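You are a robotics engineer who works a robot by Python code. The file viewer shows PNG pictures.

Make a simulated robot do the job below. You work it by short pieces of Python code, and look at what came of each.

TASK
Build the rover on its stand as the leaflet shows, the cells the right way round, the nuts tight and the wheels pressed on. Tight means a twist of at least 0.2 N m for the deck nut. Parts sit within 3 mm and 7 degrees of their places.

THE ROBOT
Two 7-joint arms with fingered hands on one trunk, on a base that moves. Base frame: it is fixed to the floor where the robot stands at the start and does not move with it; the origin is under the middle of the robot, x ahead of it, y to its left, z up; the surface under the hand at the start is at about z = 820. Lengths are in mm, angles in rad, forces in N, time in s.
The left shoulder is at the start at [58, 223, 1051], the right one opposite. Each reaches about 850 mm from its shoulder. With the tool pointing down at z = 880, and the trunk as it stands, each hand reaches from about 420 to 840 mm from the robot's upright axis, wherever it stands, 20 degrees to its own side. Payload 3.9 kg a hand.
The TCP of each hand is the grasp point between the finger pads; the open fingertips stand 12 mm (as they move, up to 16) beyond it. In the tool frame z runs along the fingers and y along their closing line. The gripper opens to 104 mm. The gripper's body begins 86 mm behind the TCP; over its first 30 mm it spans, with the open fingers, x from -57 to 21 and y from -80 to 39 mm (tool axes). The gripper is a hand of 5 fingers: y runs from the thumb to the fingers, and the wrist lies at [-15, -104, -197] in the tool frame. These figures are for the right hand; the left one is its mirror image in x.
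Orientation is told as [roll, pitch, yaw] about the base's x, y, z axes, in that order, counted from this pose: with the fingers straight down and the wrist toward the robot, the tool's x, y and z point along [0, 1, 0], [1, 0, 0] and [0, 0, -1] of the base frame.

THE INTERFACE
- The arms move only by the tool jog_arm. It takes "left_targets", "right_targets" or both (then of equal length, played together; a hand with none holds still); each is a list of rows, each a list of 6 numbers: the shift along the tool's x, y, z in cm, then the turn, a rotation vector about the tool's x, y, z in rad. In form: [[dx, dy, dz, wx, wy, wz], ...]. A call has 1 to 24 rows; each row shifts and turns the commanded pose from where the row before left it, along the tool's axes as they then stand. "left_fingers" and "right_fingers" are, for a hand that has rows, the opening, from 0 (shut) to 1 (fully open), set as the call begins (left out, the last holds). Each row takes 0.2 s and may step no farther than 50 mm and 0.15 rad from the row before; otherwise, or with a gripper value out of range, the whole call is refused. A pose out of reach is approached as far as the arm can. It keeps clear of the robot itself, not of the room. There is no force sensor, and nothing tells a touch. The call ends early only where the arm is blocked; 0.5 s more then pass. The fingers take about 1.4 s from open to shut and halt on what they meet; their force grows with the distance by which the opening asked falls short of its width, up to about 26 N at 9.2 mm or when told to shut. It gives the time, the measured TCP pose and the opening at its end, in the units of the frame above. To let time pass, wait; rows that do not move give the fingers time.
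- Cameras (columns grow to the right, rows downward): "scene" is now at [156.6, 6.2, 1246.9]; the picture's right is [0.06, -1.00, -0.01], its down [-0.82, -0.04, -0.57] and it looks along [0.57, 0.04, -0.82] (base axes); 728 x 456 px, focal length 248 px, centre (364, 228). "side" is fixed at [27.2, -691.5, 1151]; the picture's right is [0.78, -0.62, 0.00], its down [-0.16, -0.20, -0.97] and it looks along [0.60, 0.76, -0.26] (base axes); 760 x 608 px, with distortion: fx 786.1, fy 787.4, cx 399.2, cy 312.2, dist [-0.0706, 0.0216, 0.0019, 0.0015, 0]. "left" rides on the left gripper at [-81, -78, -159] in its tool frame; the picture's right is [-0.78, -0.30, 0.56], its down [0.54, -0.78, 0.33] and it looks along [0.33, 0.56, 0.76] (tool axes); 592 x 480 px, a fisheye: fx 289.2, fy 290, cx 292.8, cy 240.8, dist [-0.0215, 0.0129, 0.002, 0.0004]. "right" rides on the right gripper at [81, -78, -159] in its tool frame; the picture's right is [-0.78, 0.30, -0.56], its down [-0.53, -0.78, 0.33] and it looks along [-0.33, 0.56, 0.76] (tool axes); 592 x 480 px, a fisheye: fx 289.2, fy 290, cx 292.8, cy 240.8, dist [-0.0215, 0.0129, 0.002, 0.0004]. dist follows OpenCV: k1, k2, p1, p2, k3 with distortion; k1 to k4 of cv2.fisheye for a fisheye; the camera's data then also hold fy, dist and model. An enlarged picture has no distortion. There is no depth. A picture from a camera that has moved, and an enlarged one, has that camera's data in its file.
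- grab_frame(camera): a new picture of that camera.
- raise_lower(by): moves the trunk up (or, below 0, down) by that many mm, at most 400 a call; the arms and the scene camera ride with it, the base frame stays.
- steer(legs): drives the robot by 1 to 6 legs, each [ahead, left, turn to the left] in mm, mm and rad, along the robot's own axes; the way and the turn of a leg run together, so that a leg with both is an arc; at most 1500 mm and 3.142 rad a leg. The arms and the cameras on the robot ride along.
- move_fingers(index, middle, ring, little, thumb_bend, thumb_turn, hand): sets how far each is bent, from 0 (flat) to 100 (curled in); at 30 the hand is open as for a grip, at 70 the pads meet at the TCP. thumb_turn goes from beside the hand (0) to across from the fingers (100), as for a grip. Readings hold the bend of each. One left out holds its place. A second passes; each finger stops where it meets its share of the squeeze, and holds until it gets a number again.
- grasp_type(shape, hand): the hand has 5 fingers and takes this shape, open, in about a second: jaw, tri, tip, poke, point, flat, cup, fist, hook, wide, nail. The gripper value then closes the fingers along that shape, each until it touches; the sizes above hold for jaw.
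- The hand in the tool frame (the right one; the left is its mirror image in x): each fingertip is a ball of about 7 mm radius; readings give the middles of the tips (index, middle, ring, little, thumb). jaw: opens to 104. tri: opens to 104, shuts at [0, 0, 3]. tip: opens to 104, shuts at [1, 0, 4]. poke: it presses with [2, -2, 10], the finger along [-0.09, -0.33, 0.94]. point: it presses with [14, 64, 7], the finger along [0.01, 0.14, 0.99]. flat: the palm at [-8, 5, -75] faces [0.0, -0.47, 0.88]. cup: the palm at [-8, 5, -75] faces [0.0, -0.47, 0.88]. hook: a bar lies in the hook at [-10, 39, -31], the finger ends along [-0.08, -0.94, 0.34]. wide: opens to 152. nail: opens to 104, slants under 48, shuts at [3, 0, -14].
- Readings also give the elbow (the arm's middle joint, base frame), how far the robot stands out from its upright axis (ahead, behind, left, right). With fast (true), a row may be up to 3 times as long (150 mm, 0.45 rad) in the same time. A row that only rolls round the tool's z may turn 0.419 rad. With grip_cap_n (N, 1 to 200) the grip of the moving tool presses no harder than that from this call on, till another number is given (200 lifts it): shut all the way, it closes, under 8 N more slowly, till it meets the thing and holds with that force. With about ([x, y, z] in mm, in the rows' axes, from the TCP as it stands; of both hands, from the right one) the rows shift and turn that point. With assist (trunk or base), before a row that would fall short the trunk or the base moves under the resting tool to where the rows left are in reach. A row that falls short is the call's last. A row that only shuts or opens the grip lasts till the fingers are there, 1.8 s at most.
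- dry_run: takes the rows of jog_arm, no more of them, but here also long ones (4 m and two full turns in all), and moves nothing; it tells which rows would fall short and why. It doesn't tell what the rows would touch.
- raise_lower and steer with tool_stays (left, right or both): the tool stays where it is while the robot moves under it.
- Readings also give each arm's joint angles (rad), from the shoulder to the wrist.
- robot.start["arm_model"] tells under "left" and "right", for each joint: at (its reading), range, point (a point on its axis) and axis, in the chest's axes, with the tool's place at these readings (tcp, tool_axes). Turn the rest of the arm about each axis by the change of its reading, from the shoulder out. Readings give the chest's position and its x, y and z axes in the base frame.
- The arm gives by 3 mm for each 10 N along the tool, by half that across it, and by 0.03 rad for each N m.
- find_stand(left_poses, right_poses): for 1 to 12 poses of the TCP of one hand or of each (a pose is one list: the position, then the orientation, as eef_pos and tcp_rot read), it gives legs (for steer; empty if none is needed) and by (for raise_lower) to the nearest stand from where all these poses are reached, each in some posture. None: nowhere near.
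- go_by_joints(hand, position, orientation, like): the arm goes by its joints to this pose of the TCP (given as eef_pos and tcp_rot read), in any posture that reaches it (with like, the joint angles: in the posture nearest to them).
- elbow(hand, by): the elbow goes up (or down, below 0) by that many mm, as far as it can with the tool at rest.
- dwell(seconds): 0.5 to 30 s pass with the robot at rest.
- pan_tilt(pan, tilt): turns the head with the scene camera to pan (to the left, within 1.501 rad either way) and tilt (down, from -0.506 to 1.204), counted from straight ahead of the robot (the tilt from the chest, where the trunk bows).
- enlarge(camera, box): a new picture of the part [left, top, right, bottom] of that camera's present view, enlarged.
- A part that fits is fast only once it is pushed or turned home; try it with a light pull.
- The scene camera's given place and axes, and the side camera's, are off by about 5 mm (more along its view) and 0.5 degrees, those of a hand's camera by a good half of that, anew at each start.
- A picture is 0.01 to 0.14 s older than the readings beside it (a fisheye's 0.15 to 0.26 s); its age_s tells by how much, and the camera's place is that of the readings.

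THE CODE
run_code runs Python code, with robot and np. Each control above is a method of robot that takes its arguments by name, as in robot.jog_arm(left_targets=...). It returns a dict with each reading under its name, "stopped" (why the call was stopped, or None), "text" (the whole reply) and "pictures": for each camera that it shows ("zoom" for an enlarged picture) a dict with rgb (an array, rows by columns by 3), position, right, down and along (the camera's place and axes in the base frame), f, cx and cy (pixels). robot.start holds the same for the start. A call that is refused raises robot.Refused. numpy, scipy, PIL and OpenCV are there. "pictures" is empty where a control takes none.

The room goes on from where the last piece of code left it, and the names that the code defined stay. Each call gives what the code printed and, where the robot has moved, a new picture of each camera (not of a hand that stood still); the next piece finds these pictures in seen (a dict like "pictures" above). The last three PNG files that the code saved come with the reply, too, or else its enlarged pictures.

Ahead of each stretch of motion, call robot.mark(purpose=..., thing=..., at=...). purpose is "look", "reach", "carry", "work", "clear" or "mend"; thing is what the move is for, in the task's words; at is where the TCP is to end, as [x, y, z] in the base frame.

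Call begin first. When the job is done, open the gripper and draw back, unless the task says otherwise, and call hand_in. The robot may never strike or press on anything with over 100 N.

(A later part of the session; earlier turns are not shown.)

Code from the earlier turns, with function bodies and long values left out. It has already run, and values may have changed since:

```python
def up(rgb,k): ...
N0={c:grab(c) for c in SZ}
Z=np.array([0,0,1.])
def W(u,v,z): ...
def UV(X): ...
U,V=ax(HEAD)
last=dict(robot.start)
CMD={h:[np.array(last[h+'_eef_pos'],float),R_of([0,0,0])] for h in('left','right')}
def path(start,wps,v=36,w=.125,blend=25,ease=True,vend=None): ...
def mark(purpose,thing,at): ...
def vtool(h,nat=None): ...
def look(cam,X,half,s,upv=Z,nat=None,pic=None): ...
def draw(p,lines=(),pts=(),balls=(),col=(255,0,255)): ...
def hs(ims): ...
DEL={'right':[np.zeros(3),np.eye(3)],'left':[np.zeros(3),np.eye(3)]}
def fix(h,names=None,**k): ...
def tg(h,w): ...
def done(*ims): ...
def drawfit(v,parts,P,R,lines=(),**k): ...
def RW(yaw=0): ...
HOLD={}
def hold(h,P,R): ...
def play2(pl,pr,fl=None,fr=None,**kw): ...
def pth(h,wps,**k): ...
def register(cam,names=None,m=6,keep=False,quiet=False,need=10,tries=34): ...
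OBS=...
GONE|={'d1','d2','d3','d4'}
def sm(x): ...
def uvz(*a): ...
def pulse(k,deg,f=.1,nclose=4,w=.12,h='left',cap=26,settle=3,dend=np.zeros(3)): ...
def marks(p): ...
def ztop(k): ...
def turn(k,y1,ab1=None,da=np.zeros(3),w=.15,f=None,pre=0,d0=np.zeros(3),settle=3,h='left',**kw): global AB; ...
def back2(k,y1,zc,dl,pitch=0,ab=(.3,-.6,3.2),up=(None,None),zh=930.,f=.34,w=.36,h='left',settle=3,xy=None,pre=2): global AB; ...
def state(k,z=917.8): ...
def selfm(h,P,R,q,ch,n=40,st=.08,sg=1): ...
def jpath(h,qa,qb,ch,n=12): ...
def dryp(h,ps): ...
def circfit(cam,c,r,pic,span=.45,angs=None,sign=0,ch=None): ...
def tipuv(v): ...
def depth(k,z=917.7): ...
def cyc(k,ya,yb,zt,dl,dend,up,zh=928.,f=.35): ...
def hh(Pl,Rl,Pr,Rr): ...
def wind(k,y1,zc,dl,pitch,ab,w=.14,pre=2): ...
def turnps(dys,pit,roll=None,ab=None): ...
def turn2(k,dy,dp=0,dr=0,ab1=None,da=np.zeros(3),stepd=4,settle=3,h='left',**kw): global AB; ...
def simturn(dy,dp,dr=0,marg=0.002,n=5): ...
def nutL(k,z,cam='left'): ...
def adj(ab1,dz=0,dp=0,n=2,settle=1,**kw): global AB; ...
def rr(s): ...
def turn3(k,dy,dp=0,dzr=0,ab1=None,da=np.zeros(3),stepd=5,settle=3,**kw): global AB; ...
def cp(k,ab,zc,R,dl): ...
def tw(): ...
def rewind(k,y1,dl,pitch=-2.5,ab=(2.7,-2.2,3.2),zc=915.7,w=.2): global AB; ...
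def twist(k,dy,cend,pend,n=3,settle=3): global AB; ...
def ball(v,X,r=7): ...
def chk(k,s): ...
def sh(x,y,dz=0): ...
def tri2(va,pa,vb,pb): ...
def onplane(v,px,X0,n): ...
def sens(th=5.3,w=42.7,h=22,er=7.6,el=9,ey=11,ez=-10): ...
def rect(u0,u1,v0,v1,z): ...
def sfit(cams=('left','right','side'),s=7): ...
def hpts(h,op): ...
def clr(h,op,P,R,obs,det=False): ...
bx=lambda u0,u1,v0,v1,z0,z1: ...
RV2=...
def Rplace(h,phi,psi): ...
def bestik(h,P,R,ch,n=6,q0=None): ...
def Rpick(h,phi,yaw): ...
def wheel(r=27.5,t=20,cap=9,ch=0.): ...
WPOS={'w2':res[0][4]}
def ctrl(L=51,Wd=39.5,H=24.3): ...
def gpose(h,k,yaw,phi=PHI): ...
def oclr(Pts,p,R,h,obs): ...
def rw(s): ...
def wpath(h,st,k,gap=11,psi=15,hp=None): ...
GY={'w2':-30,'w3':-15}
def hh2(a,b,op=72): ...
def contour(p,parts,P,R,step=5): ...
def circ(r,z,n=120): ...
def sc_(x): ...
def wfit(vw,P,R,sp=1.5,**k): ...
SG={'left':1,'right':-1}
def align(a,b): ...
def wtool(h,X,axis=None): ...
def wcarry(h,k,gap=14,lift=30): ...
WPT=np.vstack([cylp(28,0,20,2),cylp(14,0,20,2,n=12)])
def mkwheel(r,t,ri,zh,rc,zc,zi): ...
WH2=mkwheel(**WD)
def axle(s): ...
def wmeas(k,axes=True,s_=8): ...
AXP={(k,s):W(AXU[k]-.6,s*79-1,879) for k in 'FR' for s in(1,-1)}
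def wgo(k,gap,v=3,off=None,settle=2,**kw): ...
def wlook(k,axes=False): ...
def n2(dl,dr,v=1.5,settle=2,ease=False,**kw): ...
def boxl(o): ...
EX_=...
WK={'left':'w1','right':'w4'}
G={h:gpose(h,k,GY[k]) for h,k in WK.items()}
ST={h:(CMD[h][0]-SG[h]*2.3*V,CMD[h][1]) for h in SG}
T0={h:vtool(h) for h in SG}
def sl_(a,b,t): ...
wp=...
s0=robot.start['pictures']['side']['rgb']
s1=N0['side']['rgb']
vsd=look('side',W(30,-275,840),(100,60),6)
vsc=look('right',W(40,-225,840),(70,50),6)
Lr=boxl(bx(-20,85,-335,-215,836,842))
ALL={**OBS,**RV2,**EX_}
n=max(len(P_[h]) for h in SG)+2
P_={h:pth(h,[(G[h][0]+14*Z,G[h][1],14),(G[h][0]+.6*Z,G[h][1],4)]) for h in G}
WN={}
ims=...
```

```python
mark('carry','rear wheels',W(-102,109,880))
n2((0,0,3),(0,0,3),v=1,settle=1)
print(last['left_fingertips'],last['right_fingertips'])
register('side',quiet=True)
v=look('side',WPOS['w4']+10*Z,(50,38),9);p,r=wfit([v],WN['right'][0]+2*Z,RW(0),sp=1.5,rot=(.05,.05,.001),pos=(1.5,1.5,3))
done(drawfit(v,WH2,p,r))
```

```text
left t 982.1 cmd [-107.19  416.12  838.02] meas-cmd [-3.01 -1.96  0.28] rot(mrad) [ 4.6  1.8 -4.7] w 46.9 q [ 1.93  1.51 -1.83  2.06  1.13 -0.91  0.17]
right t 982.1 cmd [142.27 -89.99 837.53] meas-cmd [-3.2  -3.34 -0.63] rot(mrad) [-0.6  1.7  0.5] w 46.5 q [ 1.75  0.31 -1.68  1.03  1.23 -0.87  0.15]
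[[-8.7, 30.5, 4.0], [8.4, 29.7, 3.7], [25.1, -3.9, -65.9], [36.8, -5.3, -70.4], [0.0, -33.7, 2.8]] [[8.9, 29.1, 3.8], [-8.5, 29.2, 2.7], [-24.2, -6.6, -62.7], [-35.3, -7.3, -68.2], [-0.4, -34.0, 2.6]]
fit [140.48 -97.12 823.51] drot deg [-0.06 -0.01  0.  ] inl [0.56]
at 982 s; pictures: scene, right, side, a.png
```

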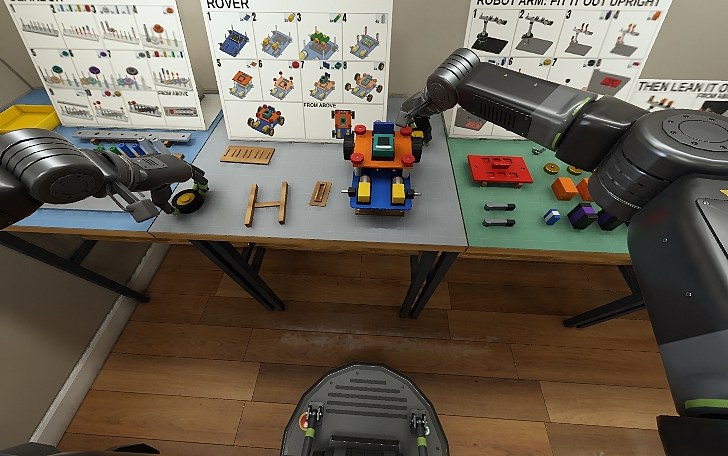

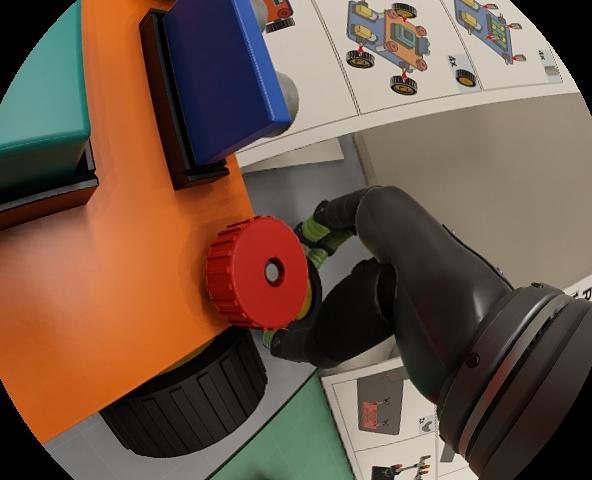

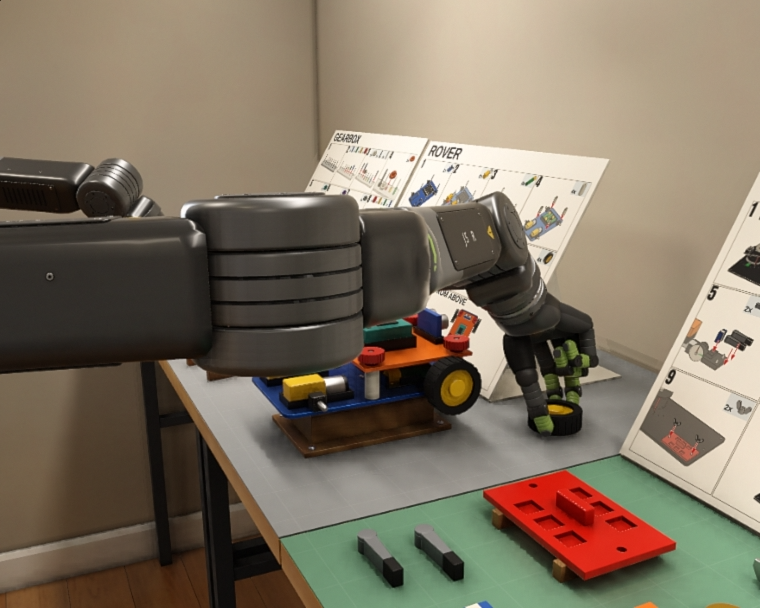

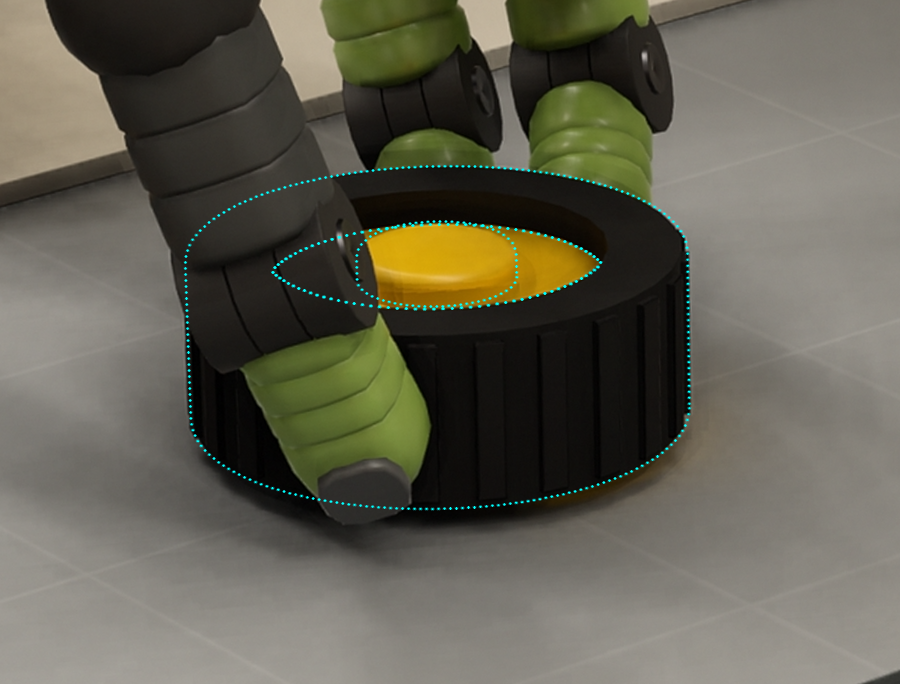

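```python
HOLD['right']=(np.array([4,-2.8,14.5]),HOLD['right'][1]);PSI=5
DEL['left']=[uvz(-2.2,-4,.3),np.eye(3)];DEL['right']=[uvz(0,-5.6,.8),np.eye(3)]
AXP['R',1]=W(-104.9,78.5,879);AXP['R',-1]=W(-104.9,-79.7,879)
P_={};ok=True
for h in SG:
    s=SG[h];c0,R0=CMD[h];e=wtool(h,AXP['R',s]+s*11*V);e2=wtool(h,AXP['R',s]+uvz(0,s*27,4))
    mid=(W(-106,260,918),sl_(R0,e[1],.6)) if h=='left' else (W(30,-165,938),sl_(R0,e[1],.55))
    P_[h]=path(CMD[h],[(c0+32*Z,R0,14)]+[tg(h,w) for w in(mid,e2+(20,),e+(8,))],w=.13)
    a=min(clr(h,57,p+DEL[h][0],R,ALL) for p,R in P_[h][1:]);b=min(oclr(WPT,p+DEL[h][0],R,h,ALL) for p,R in P_[h][1:]);print(h,len(P_[h]),dryp(h,P_[h]),a,b);ok&=a[0]>8 and b[0]>5
if ok:
    mark('carry','rear wheels',P_['left'][-1][0])
    n=max(len(P_[h]) for h in G)+2
    play2(*[P_[h]+[P_[h][-1]]*(n-len(P_[h])) for h in('left','right')])
    print(UV(last['left_elbow']),UV(last['right_elbow']))
    WN,ims=wlook('R',True);done(*ims)
else: done()
```

```text
left 21 every row is in reach (13.6, 'rails', 'hypo') (10.2, 'ax01')
right 21 every row is in reach (20.2, 'table', 'fc-12') (11.0, 'ax0-1')
left t 987.6 cmd [-101.73  108.43  879.67] meas-cmd [-5.74 -3.22  0.53] rot(mrad) [ 5.2 -1.3 -4.3] w 46.8 q [ 1.82  1.13 -2.07  2.08  2.04  0.1   0.81]
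right t 987.6 cmd [-102.13 -100.14  878.67] meas-cmd [-2.12 -3.77 -0.37] rot(mrad) [ 3.7  0.7 -0.4] w 45.5 q [ 1.4   1.2  -1.57  2.06  1.63 -0.09  1.12]
[-375.95  521.91 1054.9 ] [-406.35 -513.62 1003.9 ]
left reg n 10 med 0.05 bad [] e [ 2.8  -0.67  2.38]
left true [-104.9   104.91  880.65] true-cmd [-3.17 -3.51  0.98] rot mrad [ 3.9 -4.  -5.2]
right reg n 10 med 0.02 bad [] e [-0.63 -0.77 -1.73]
right true [-103.11 -106.46  879.85] true-cmd [-0.97 -6.32  1.19] rot mrad [2.5 3.8 4.5]
[[-8.7, 30.5, 4.0], [8.4, 29.7, 3.7]] [0.0, -33.7, 2.8] [[8.9, 29.1, 3.8], [-8.5, 29.2, 2.7]] [0.5, -34.6, 3.7]
fit [-105.91   89.59  879.5 ] drot deg [-0. -0. -0.] inl [0.66, 0.85]
left axis lean u,z deg [0.46 0.22] pred [-105.95   90.    879.62]
fit [-105.08   79.08  879.  ] drot deg [-0.  0.  0.] inl [0.88]
   wheel-axle [-0.83 10.51  0.5 ]
fit [-104.4   -91.16  878.75] drot deg [-0.01 -0.    0.  ] inl [0.69, 0.86]
right axis lean u,z deg [1.25 1.57] pred [-105.94  -91.43  879.44]
fit [-104.88  -79.55  879.  ] drot deg [ 0. -0. -0.] inl [0.8]
   wheel-axle [  0.48 -11.61  -0.25]
left wheel-axle [-0.83 10.51  0.5 ]
right wheel-axle [  0.48 -11.61  -0.25]
at 988 s; pictures: scene, right, left, side, a.png, b.png
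```

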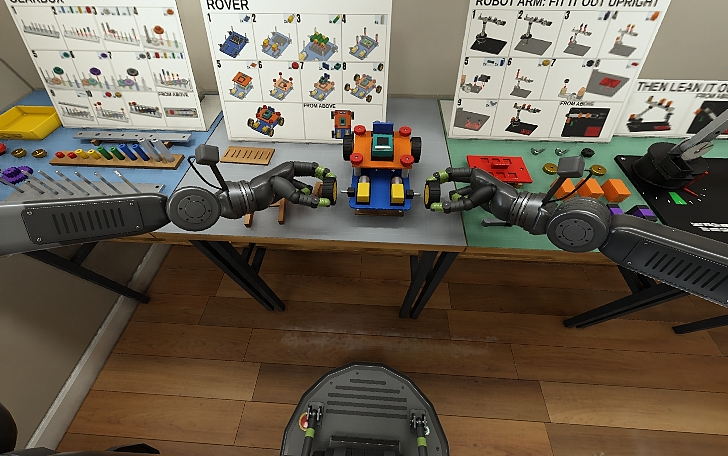

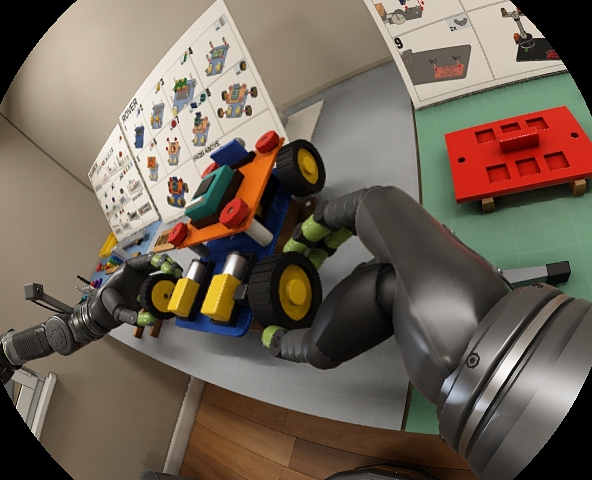

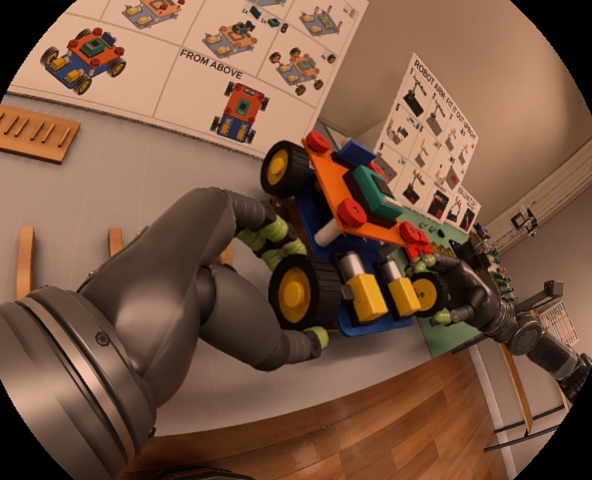

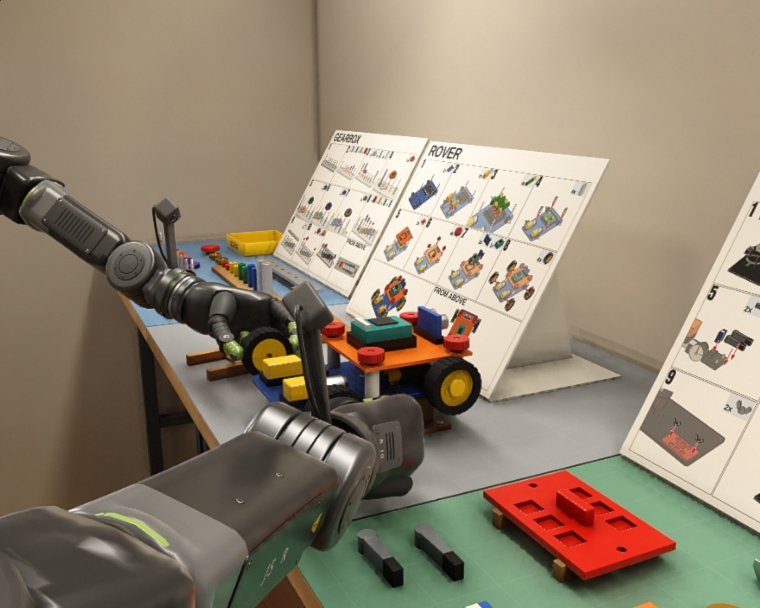

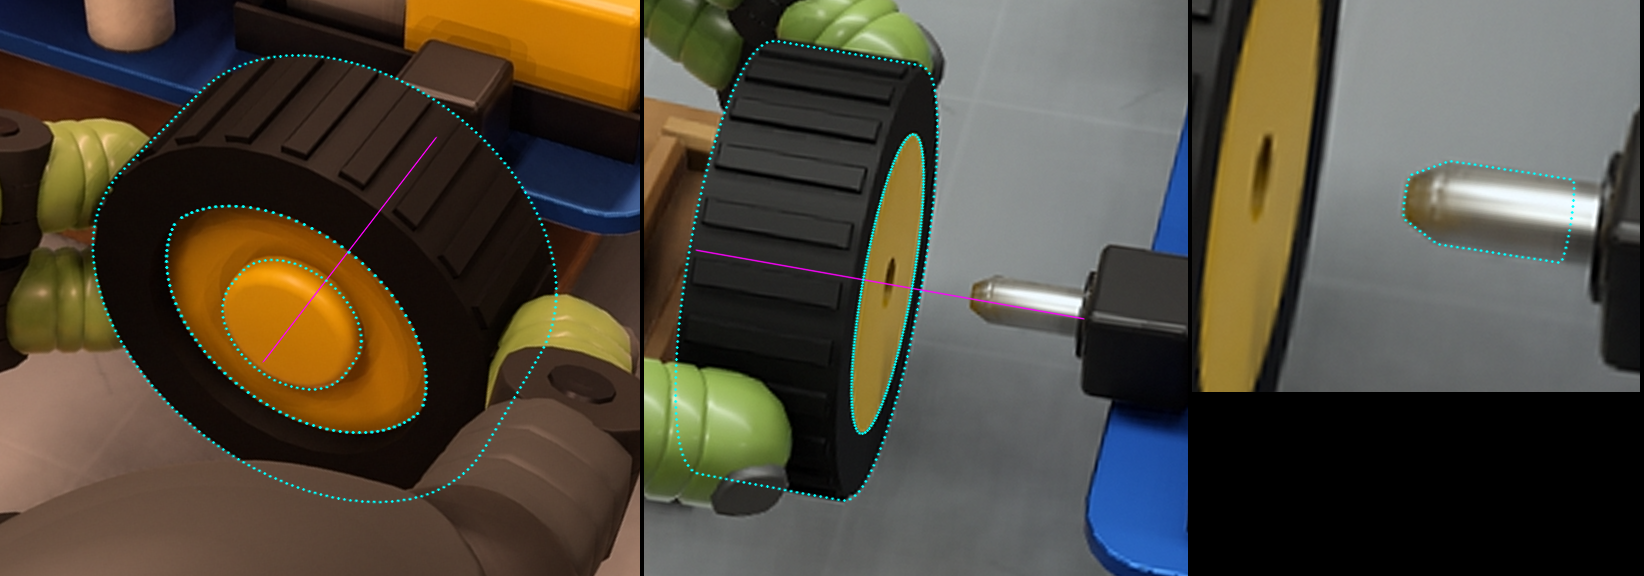

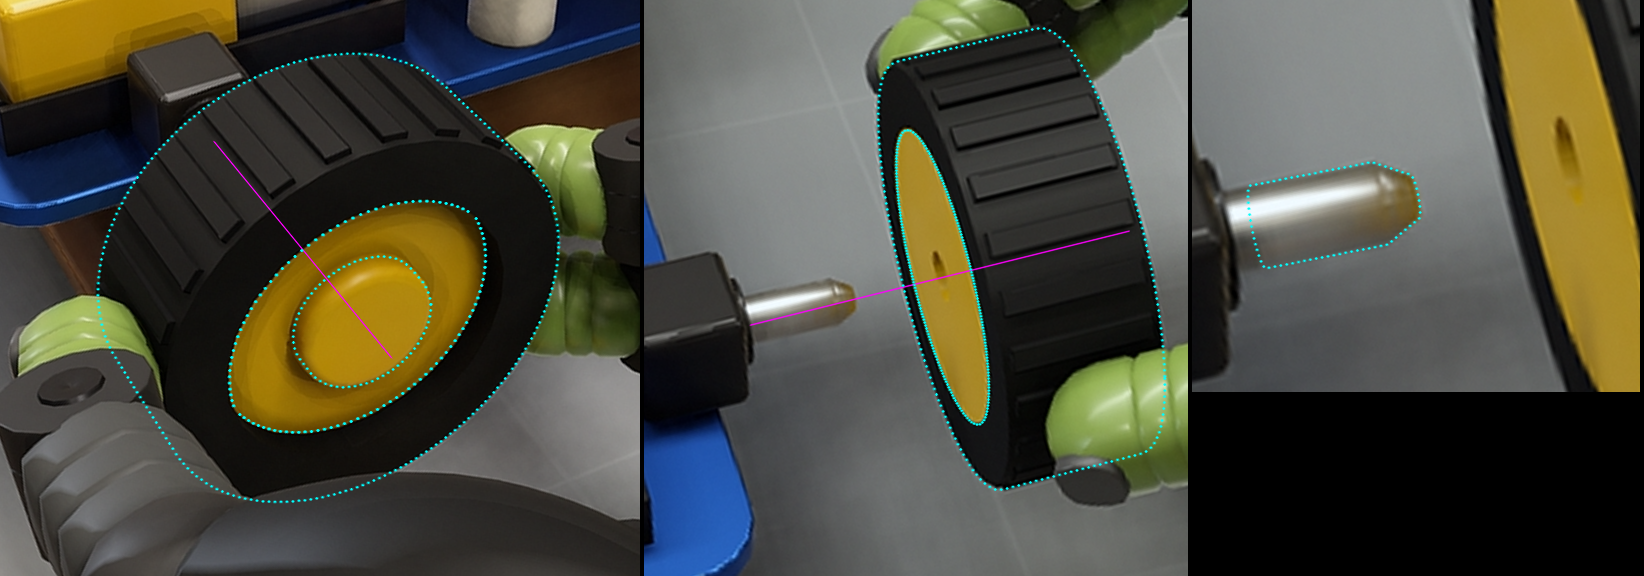

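```python
for h in WN: hold(h,*WN[h])
wgo('R',1.8,off={'left':uvz(-.3,0,.2),'right':uvz(.2,0,0)})
WN,ims=wlook('R');done(*ims)
```

```text
in tool [-3.65 -0.87 14.93]
in tool [ 3.56 -1.2  14.93]
left t 989.0 cmd [-101.32   99.73  879.3 ] meas-cmd [-3.02 -1.93 -0.4 ] rot(mrad) [ 8.1 -5.2 -6.2] w 46.8 q [ 1.89  1.08 -2.17  2.09  2.12  0.17  0.76]
right t 989.0 cmd [-102.75  -90.38  878.5 ] meas-cmd [-2.7  -4.17 -0.  ] rot(mrad) [1.1 5.3 1.1] w 45.5 q [ 1.21  1.17 -1.38  2.08  1.2  -0.13  1.52]
left reg n 10 med 0.06 bad [] e [ 2.57 -0.22  2.27]
left true [-102.8   96.3  879.4] true-cmd [-1.48 -3.43  0.1 ] rot mrad [ 6.5 -5.  -4. ]
right reg n 10 med 0.03 bad [] e [ 0.18 -1.76 -1.01]
right true [-103.47  -96.33  879.68] true-cmd [-0.71 -5.95  1.17] rot mrad [1.9 5.9 4.6]
[[-8.7, 30.5, 4.0], [8.4, 29.7, 3.7]] [0.0, -33.7, 2.8] [[8.9, 29.1, 3.8], [-8.5, 29.2, 2.7]] [0.5, -34.6, 3.7]
fit [-103.63   80.84  878.15] drot deg [-0. -0. -0.] inl [0.66, 0.84]
left axis lean u,z deg [-0.07  0.21] pred [-103.67   80.97  878.28]
fit [-104.75  -81.46  879.35] drot deg [-0.  0. -0.] inl [0.7, 0.86]
right axis lean u,z deg [0.06 0.04] pred [-104.42  -80.99  878.98]
left wheel-axle [ 1.45  1.76 -0.85]
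right wheel-axle [ 0.13 -1.91  0.35]
at 989 s; pictures: scene, right, left, side, a.png, b.png
```

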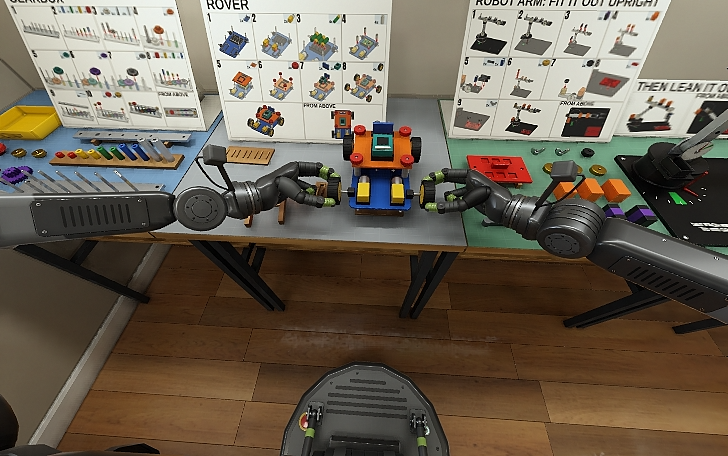

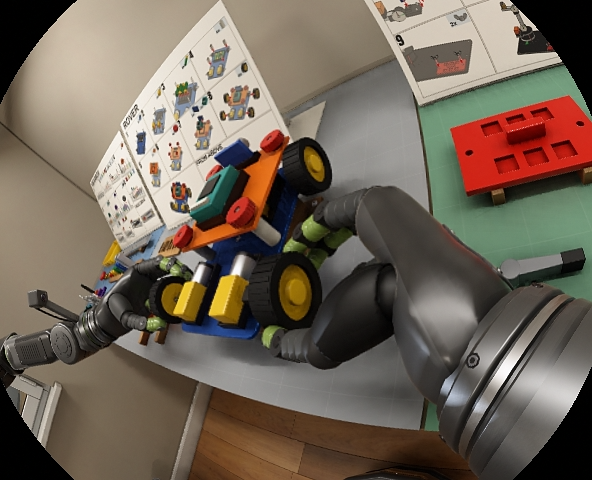

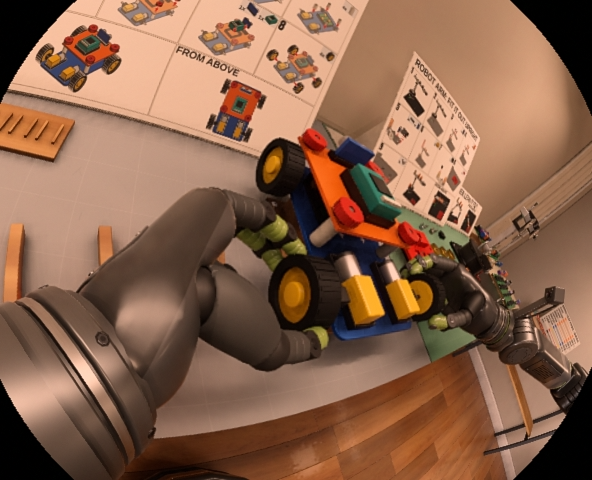

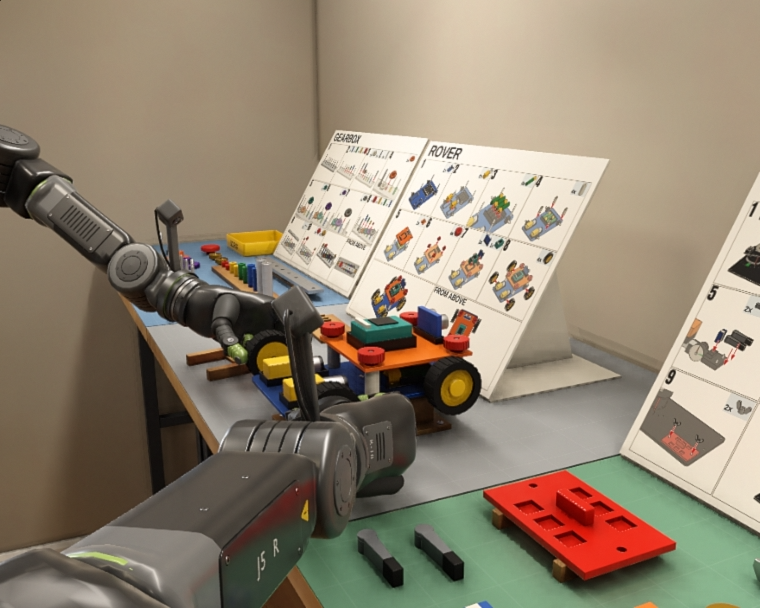

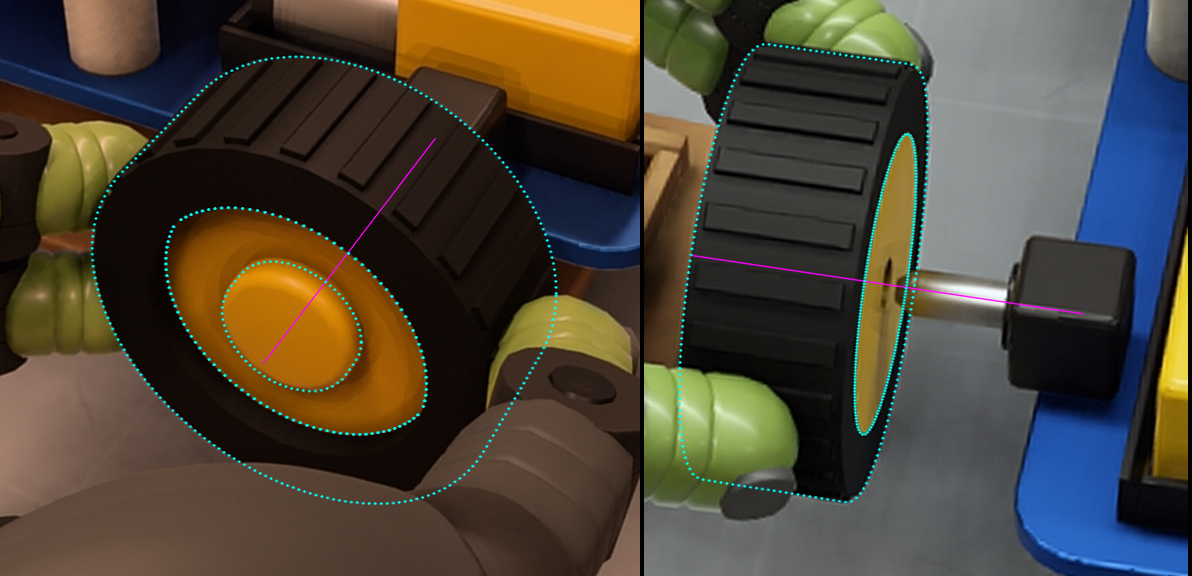

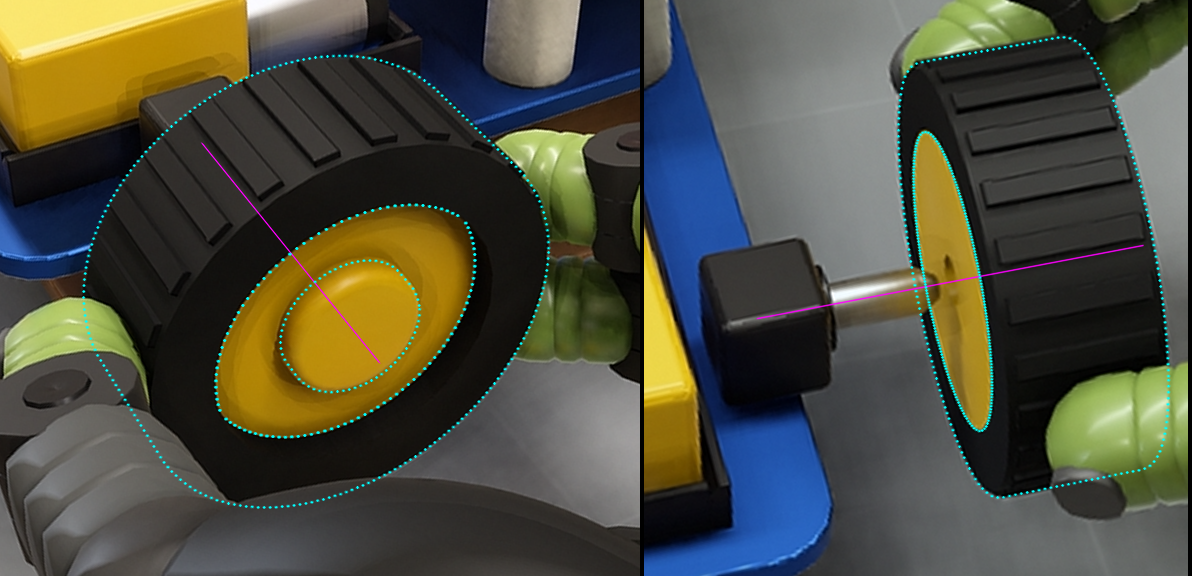

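```python
n2((-.8,-1.5,.5),(0,1.5,0),v=.9)
WN,ims=wlook('R');done(*ims)
```

```text
left t 989.9 cmd [-102.12   98.23  879.8 ] meas-cmd [-3.16 -1.75 -0.7 ] rot(mrad) [ 8.1 -5.2 -6.2] w 46.8 q [ 1.89  1.08 -2.17  2.09  2.13  0.17  0.76]
right t 989.9 cmd [-102.75  -88.88  878.5 ] meas-cmd [-2.55 -6.86 -0.2 ] rot(mrad) [1.1 3.3 1.1] w 45.5 q [ 1.2   1.17 -1.36  2.08  1.18 -0.13  1.53]
left reg n 10 med 0.04 bad [] e [ 1.54 -0.93  1.59]
left true [-104.03   96.22  879.11] true-cmd [-1.92 -2.01 -0.69] rot mrad [ 6.8 -5.9 -4.8]
right reg n 10 med 0.03 bad [] e [-0.36 -0.85 -0.37]
right true [-103.38  -95.7   880.35] true-cmd [-0.63 -6.82  1.84] rot mrad [2.8 4.6 4.1]
[[-8.7, 30.5, 4.0], [7.6, 29.7, 4.2]] [0.0, -33.7, 2.8] [[8.9, 29.1, 3.8], [-8.5, 29.2, 2.7]] [0.5, -34.6, 3.7]
fit [-105.08   80.69  877.99] drot deg [ 0.  0. -0.] inl [0.65, 0.83]
left axis lean u,z deg [0.05 0.5 ] pred [-104.92   80.89  877.98]
fit [-104.61  -80.73  879.95] drot deg [-0. -0.  0.] inl [0.7, 0.85]
right axis lean u,z deg [0.02 0.02] pred [-104.33  -80.35  879.66]
left wheel-axle [ 0.01  1.6  -1.01]
right wheel-axle [ 0.27 -1.18  0.95]
at 990 s; pictures: scene, side, a.png, b.png
```

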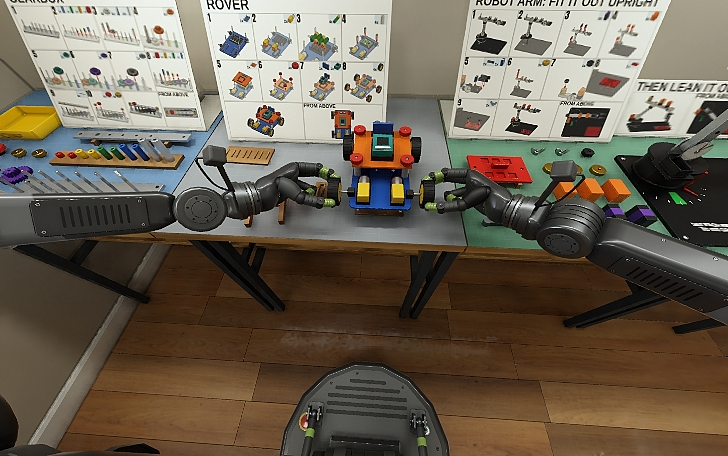

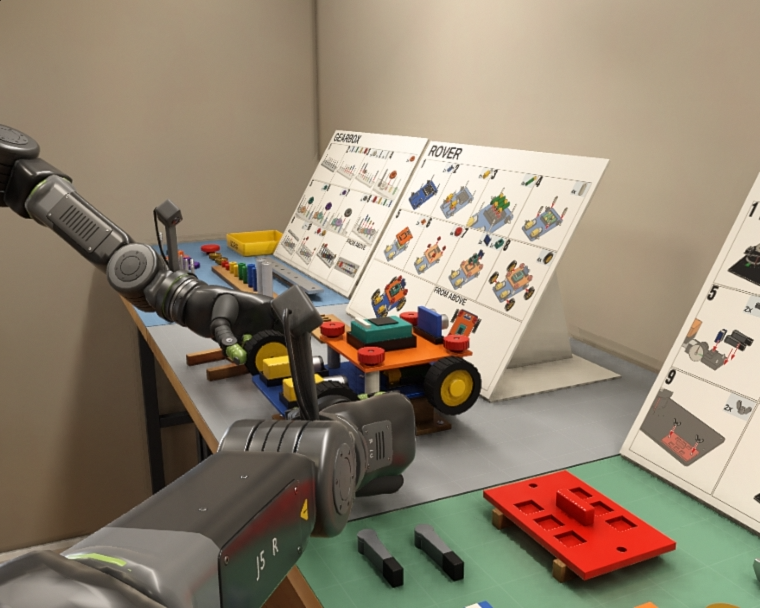

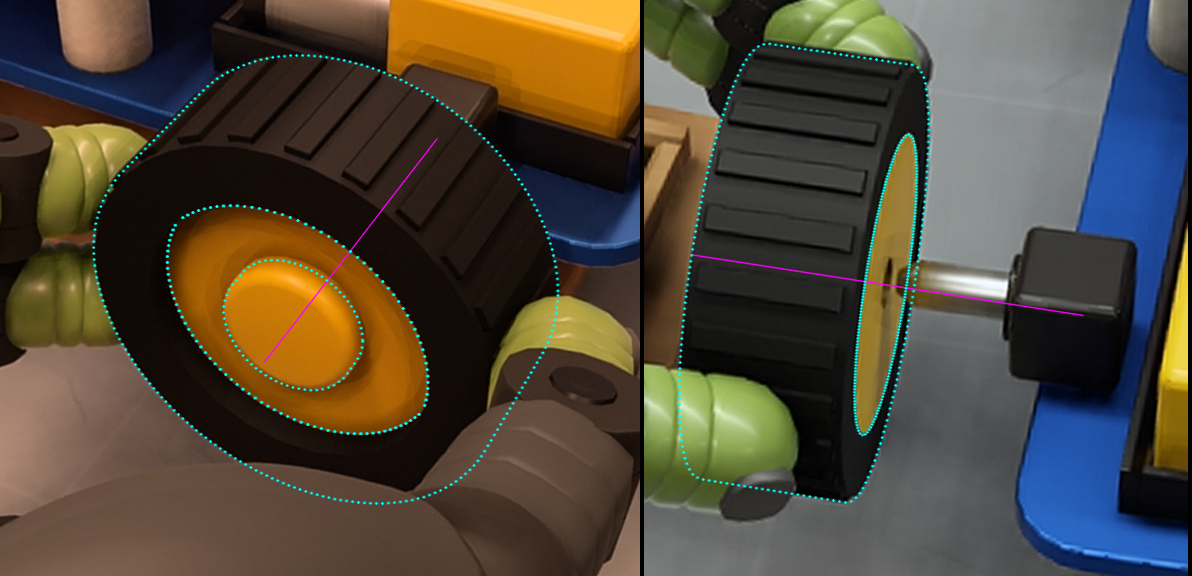

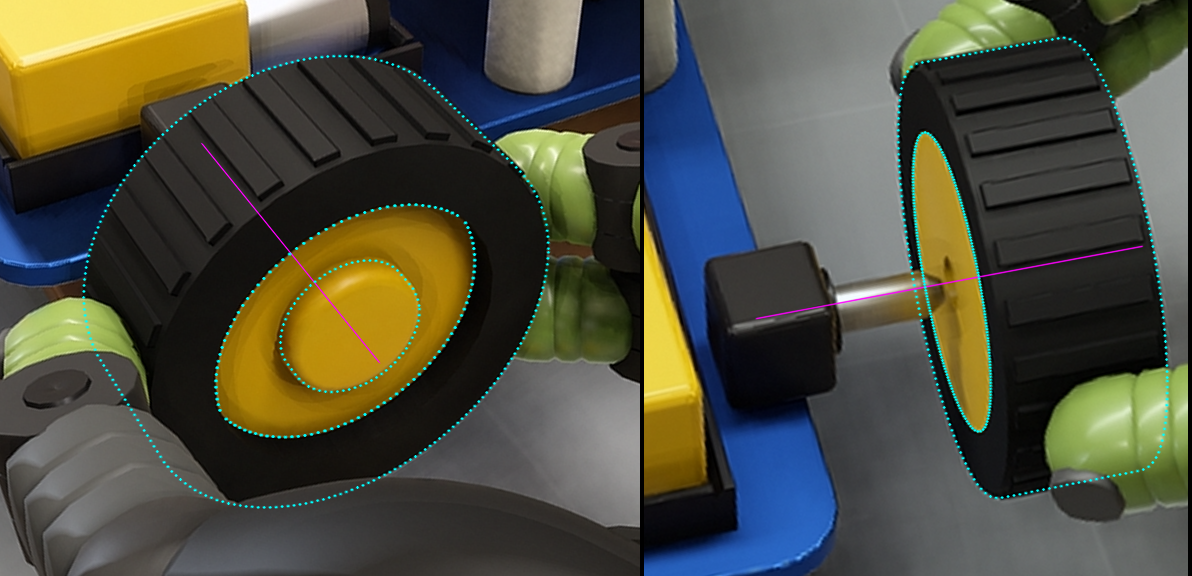

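```python
mark('work','rear wheels',CMD['left'][0]-15*V)
P_={h:path(CMD[h],[(CMD[h][0]+uvz(0,-SG[h]*1.,SG[h]*.5),CMD[h][1],1.),(CMD[h][0]+uvz(0,-SG[h]*(5.6 if h=='left' else 5.2),SG[h]*.5),CMD[h][1],1.5)],ease=False) for h in SG}
play2(P_['left']+[P_['left'][-1]]*2,P_['right']+[P_['right'][-1]]*2)
WN,ims=wlook('R');done(*ims)
```

```text
left t 991.4 cmd [-102.12   92.63  880.3 ] meas-cmd [-4.86 -2.04 -0.7 ] rot(mrad) [ 9.  -2.2 -6.3] w 46.9 q [ 1.94  1.05 -2.22  2.1   2.18  0.2   0.73]
right t 991.4 cmd [-102.75  -83.68  878.  ] meas-cmd [-2.39 -4.25  0.8 ] rot(mrad) [1.1 5.3 1.1] w 45.5 q [ 1.15  1.15 -1.31  2.09  1.12 -0.16  1.58]
left reg n 10 med 0.02 bad [] e [ 1.94 -0.47  1.06]
left true [-104.58   89.96  880.85] true-cmd [-2.46 -2.67  0.55] rot mrad [ 7.7 -5.  -3.5]
right reg n 10 med 0.05 bad [] e [-0.87 -1.04 -1.1 ]
right true [-103.53  -89.86  878.99] true-cmd [-0.78 -6.18  0.98] rot mrad [2.9 4.7 4.7]
[[-7.8, 30.7, 3.6], [8.7, 29.0, 2.4]] [0.0, -33.7, 2.8] [[8.9, 29.1, 3.8], [-8.5, 29.2, 2.7]] [-0.6, -33.6, 3.8]
fit [-105.64   74.64  878.95] drot deg [ 0. -0.  0.] inl [0.65, 0.81]
left axis lean u,z deg [-0.09  2.21] pred [-105.45   74.63  879.71]
fit [-104.8   -75.04  878.7 ] drot deg [-0. -0. -0.] inl [0.71, 0.83]
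right axis lean u,z deg [0.06 0.09] pred [-104.49  -74.52  878.3 ]
left wheel-axle [-0.56 -4.45 -0.05]
right wheel-axle [ 0.07  4.51 -0.3 ]
at 991 s; pictures: scene, right, left, side, a.png, b.png
```

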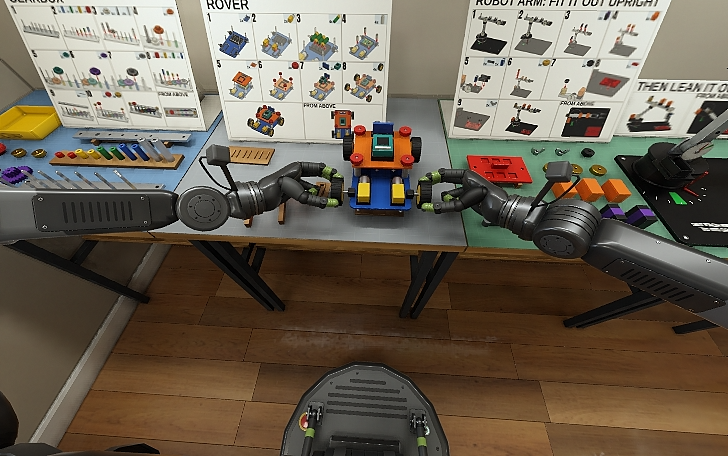

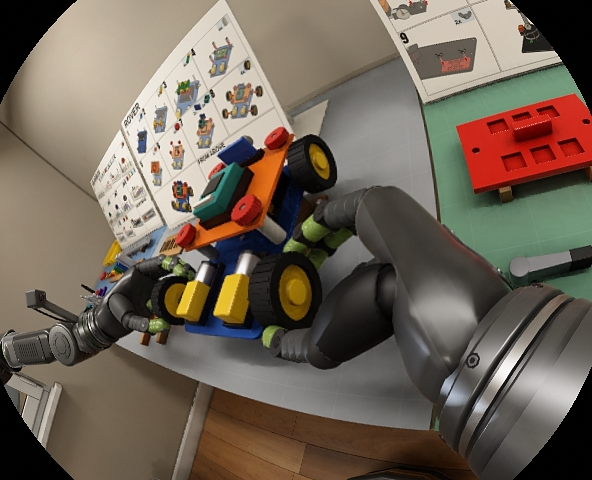

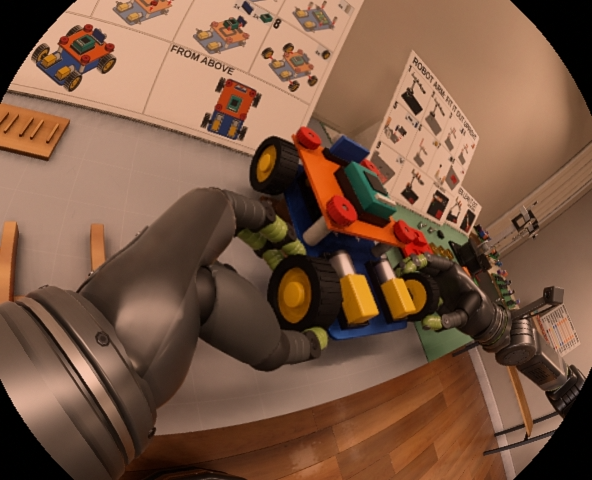

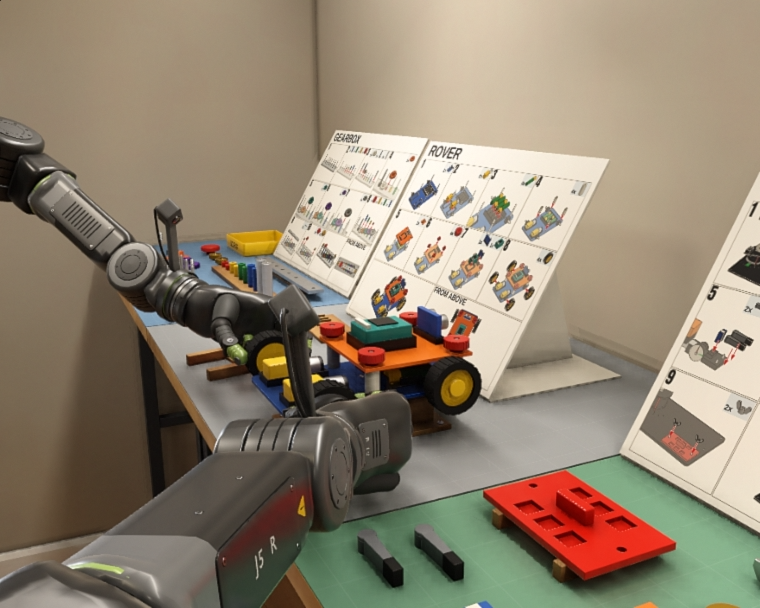

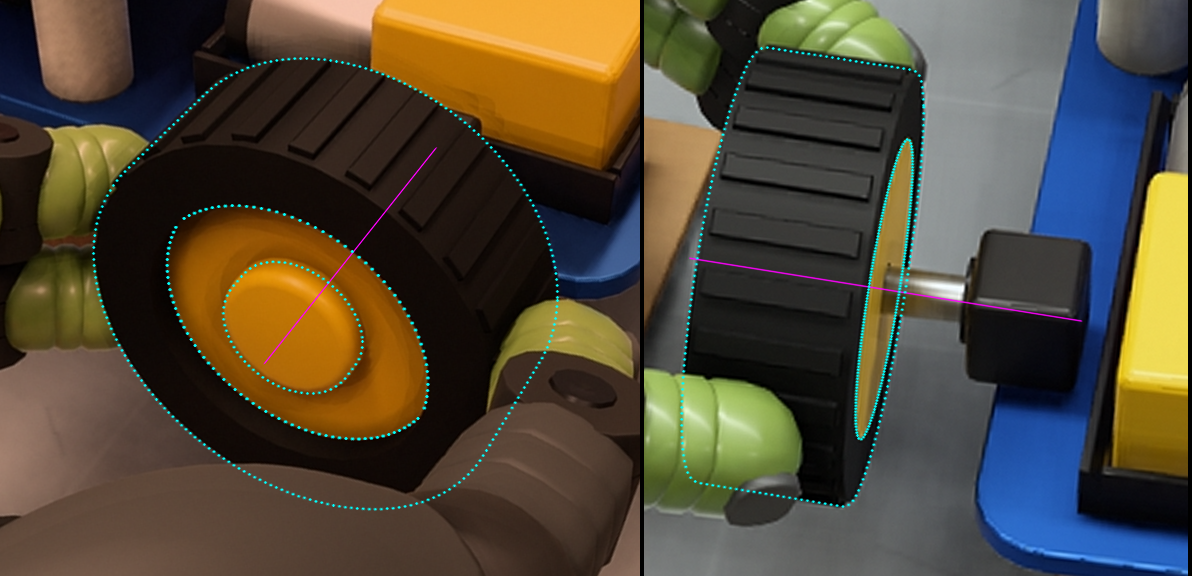

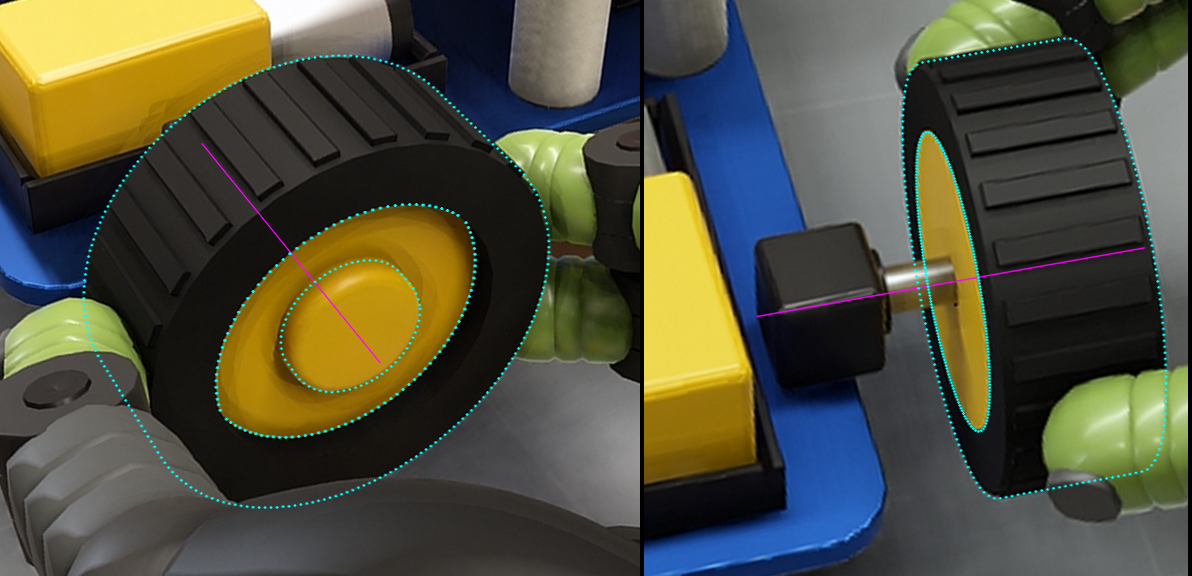

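```python
D0={h:UV(vtool(h)[0])-UV(CMD[h][0]) for h in SG}
P_={h:path(CMD[h],[(CMD[h][0]+uvz(du,-SG[h]*9.5,dz),CMD[h][1],2.),(CMD[h][0]+uvz(du-.3,-SG[h]*16,dz-.8),CMD[h][1],1.5)],ease=False) for h,du,dz in(('left',.2,-.5),('right',0,.2))}
play2(P_['left']+[P_['left'][-1]]*3,P_['right']+[P_['right'][-1]]*3)
WN,ims=wlook('R')
for h in SG: print(h,'give',UV(vtool(h)[0])-UV(CMD[h][0])-D0[h])
print('span',(WN['left'][0]-WN['right'][0])@V)
done(*ims)
```

```text
left t 994.1 cmd [-102.22   76.63  879.  ] meas-cmd [-3.99  2.77  0.4 ] rot(mrad) [ 7.1 -5.2  0.9] w 47.2 q [ 1.96  1.   -2.26  2.11  2.24  0.26  0.7 ]
right t 994.1 cmd [-103.05  -67.68  877.4 ] meas-cmd [ -2.07 -10.84   1.4 ] rot(mrad) [-0.  -0.7 -0.8] w 46.7 q [ 1.07  1.11 -1.21  2.09  1.01 -0.21  1.67]
left reg n 10 med 0.04 bad [] e [ 2.5  -0.56  1.8 ]
left true [-104.12   78.53  880.14] true-cmd [-1.9   1.91  1.14] rot mrad [ 6.2 -3.3  1.4]
right reg n 10 med 0.04 bad [] e [-0.51 -2.24 -0.67]
right true [-103.09  -79.14  879.16] true-cmd [ -0.04 -11.46   1.76] rot mrad [0.2 1.4 0.6]
[[-7.9, 29.3, 3.8], [8.7, 29.0, 2.4]] [-0.2, -33.5, 3.0] [[7.9, 28.8, 3.7], [-8.5, 29.2, 2.7]] [-0.6, -33.6, 3.8]
fit [-105.56   64.68  878.97] drot deg [ 0.  0. -0.] inl [0.64, 0.71]
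left axis lean u,z deg [-0.31  0.  ] pred [-104.91   63.2   879.02]
fit [-104.79  -65.99  878.71] drot deg [-0.  0. -0.] inl [0.7, 0.7]
right axis lean u,z deg [ 0.37 -0.13] pred [-103.98  -63.79  878.44]
left wheel-axle [ -0.48 -14.4   -0.03]
right wheel-axle [ 0.09 13.57 -0.29]
left give [0.56 4.58 0.59]
right give [ 0.75 -5.28  0.78]
span 130.67017932929392
at 994 s; pictures: scene, right, left, side, a.png, b.png
```

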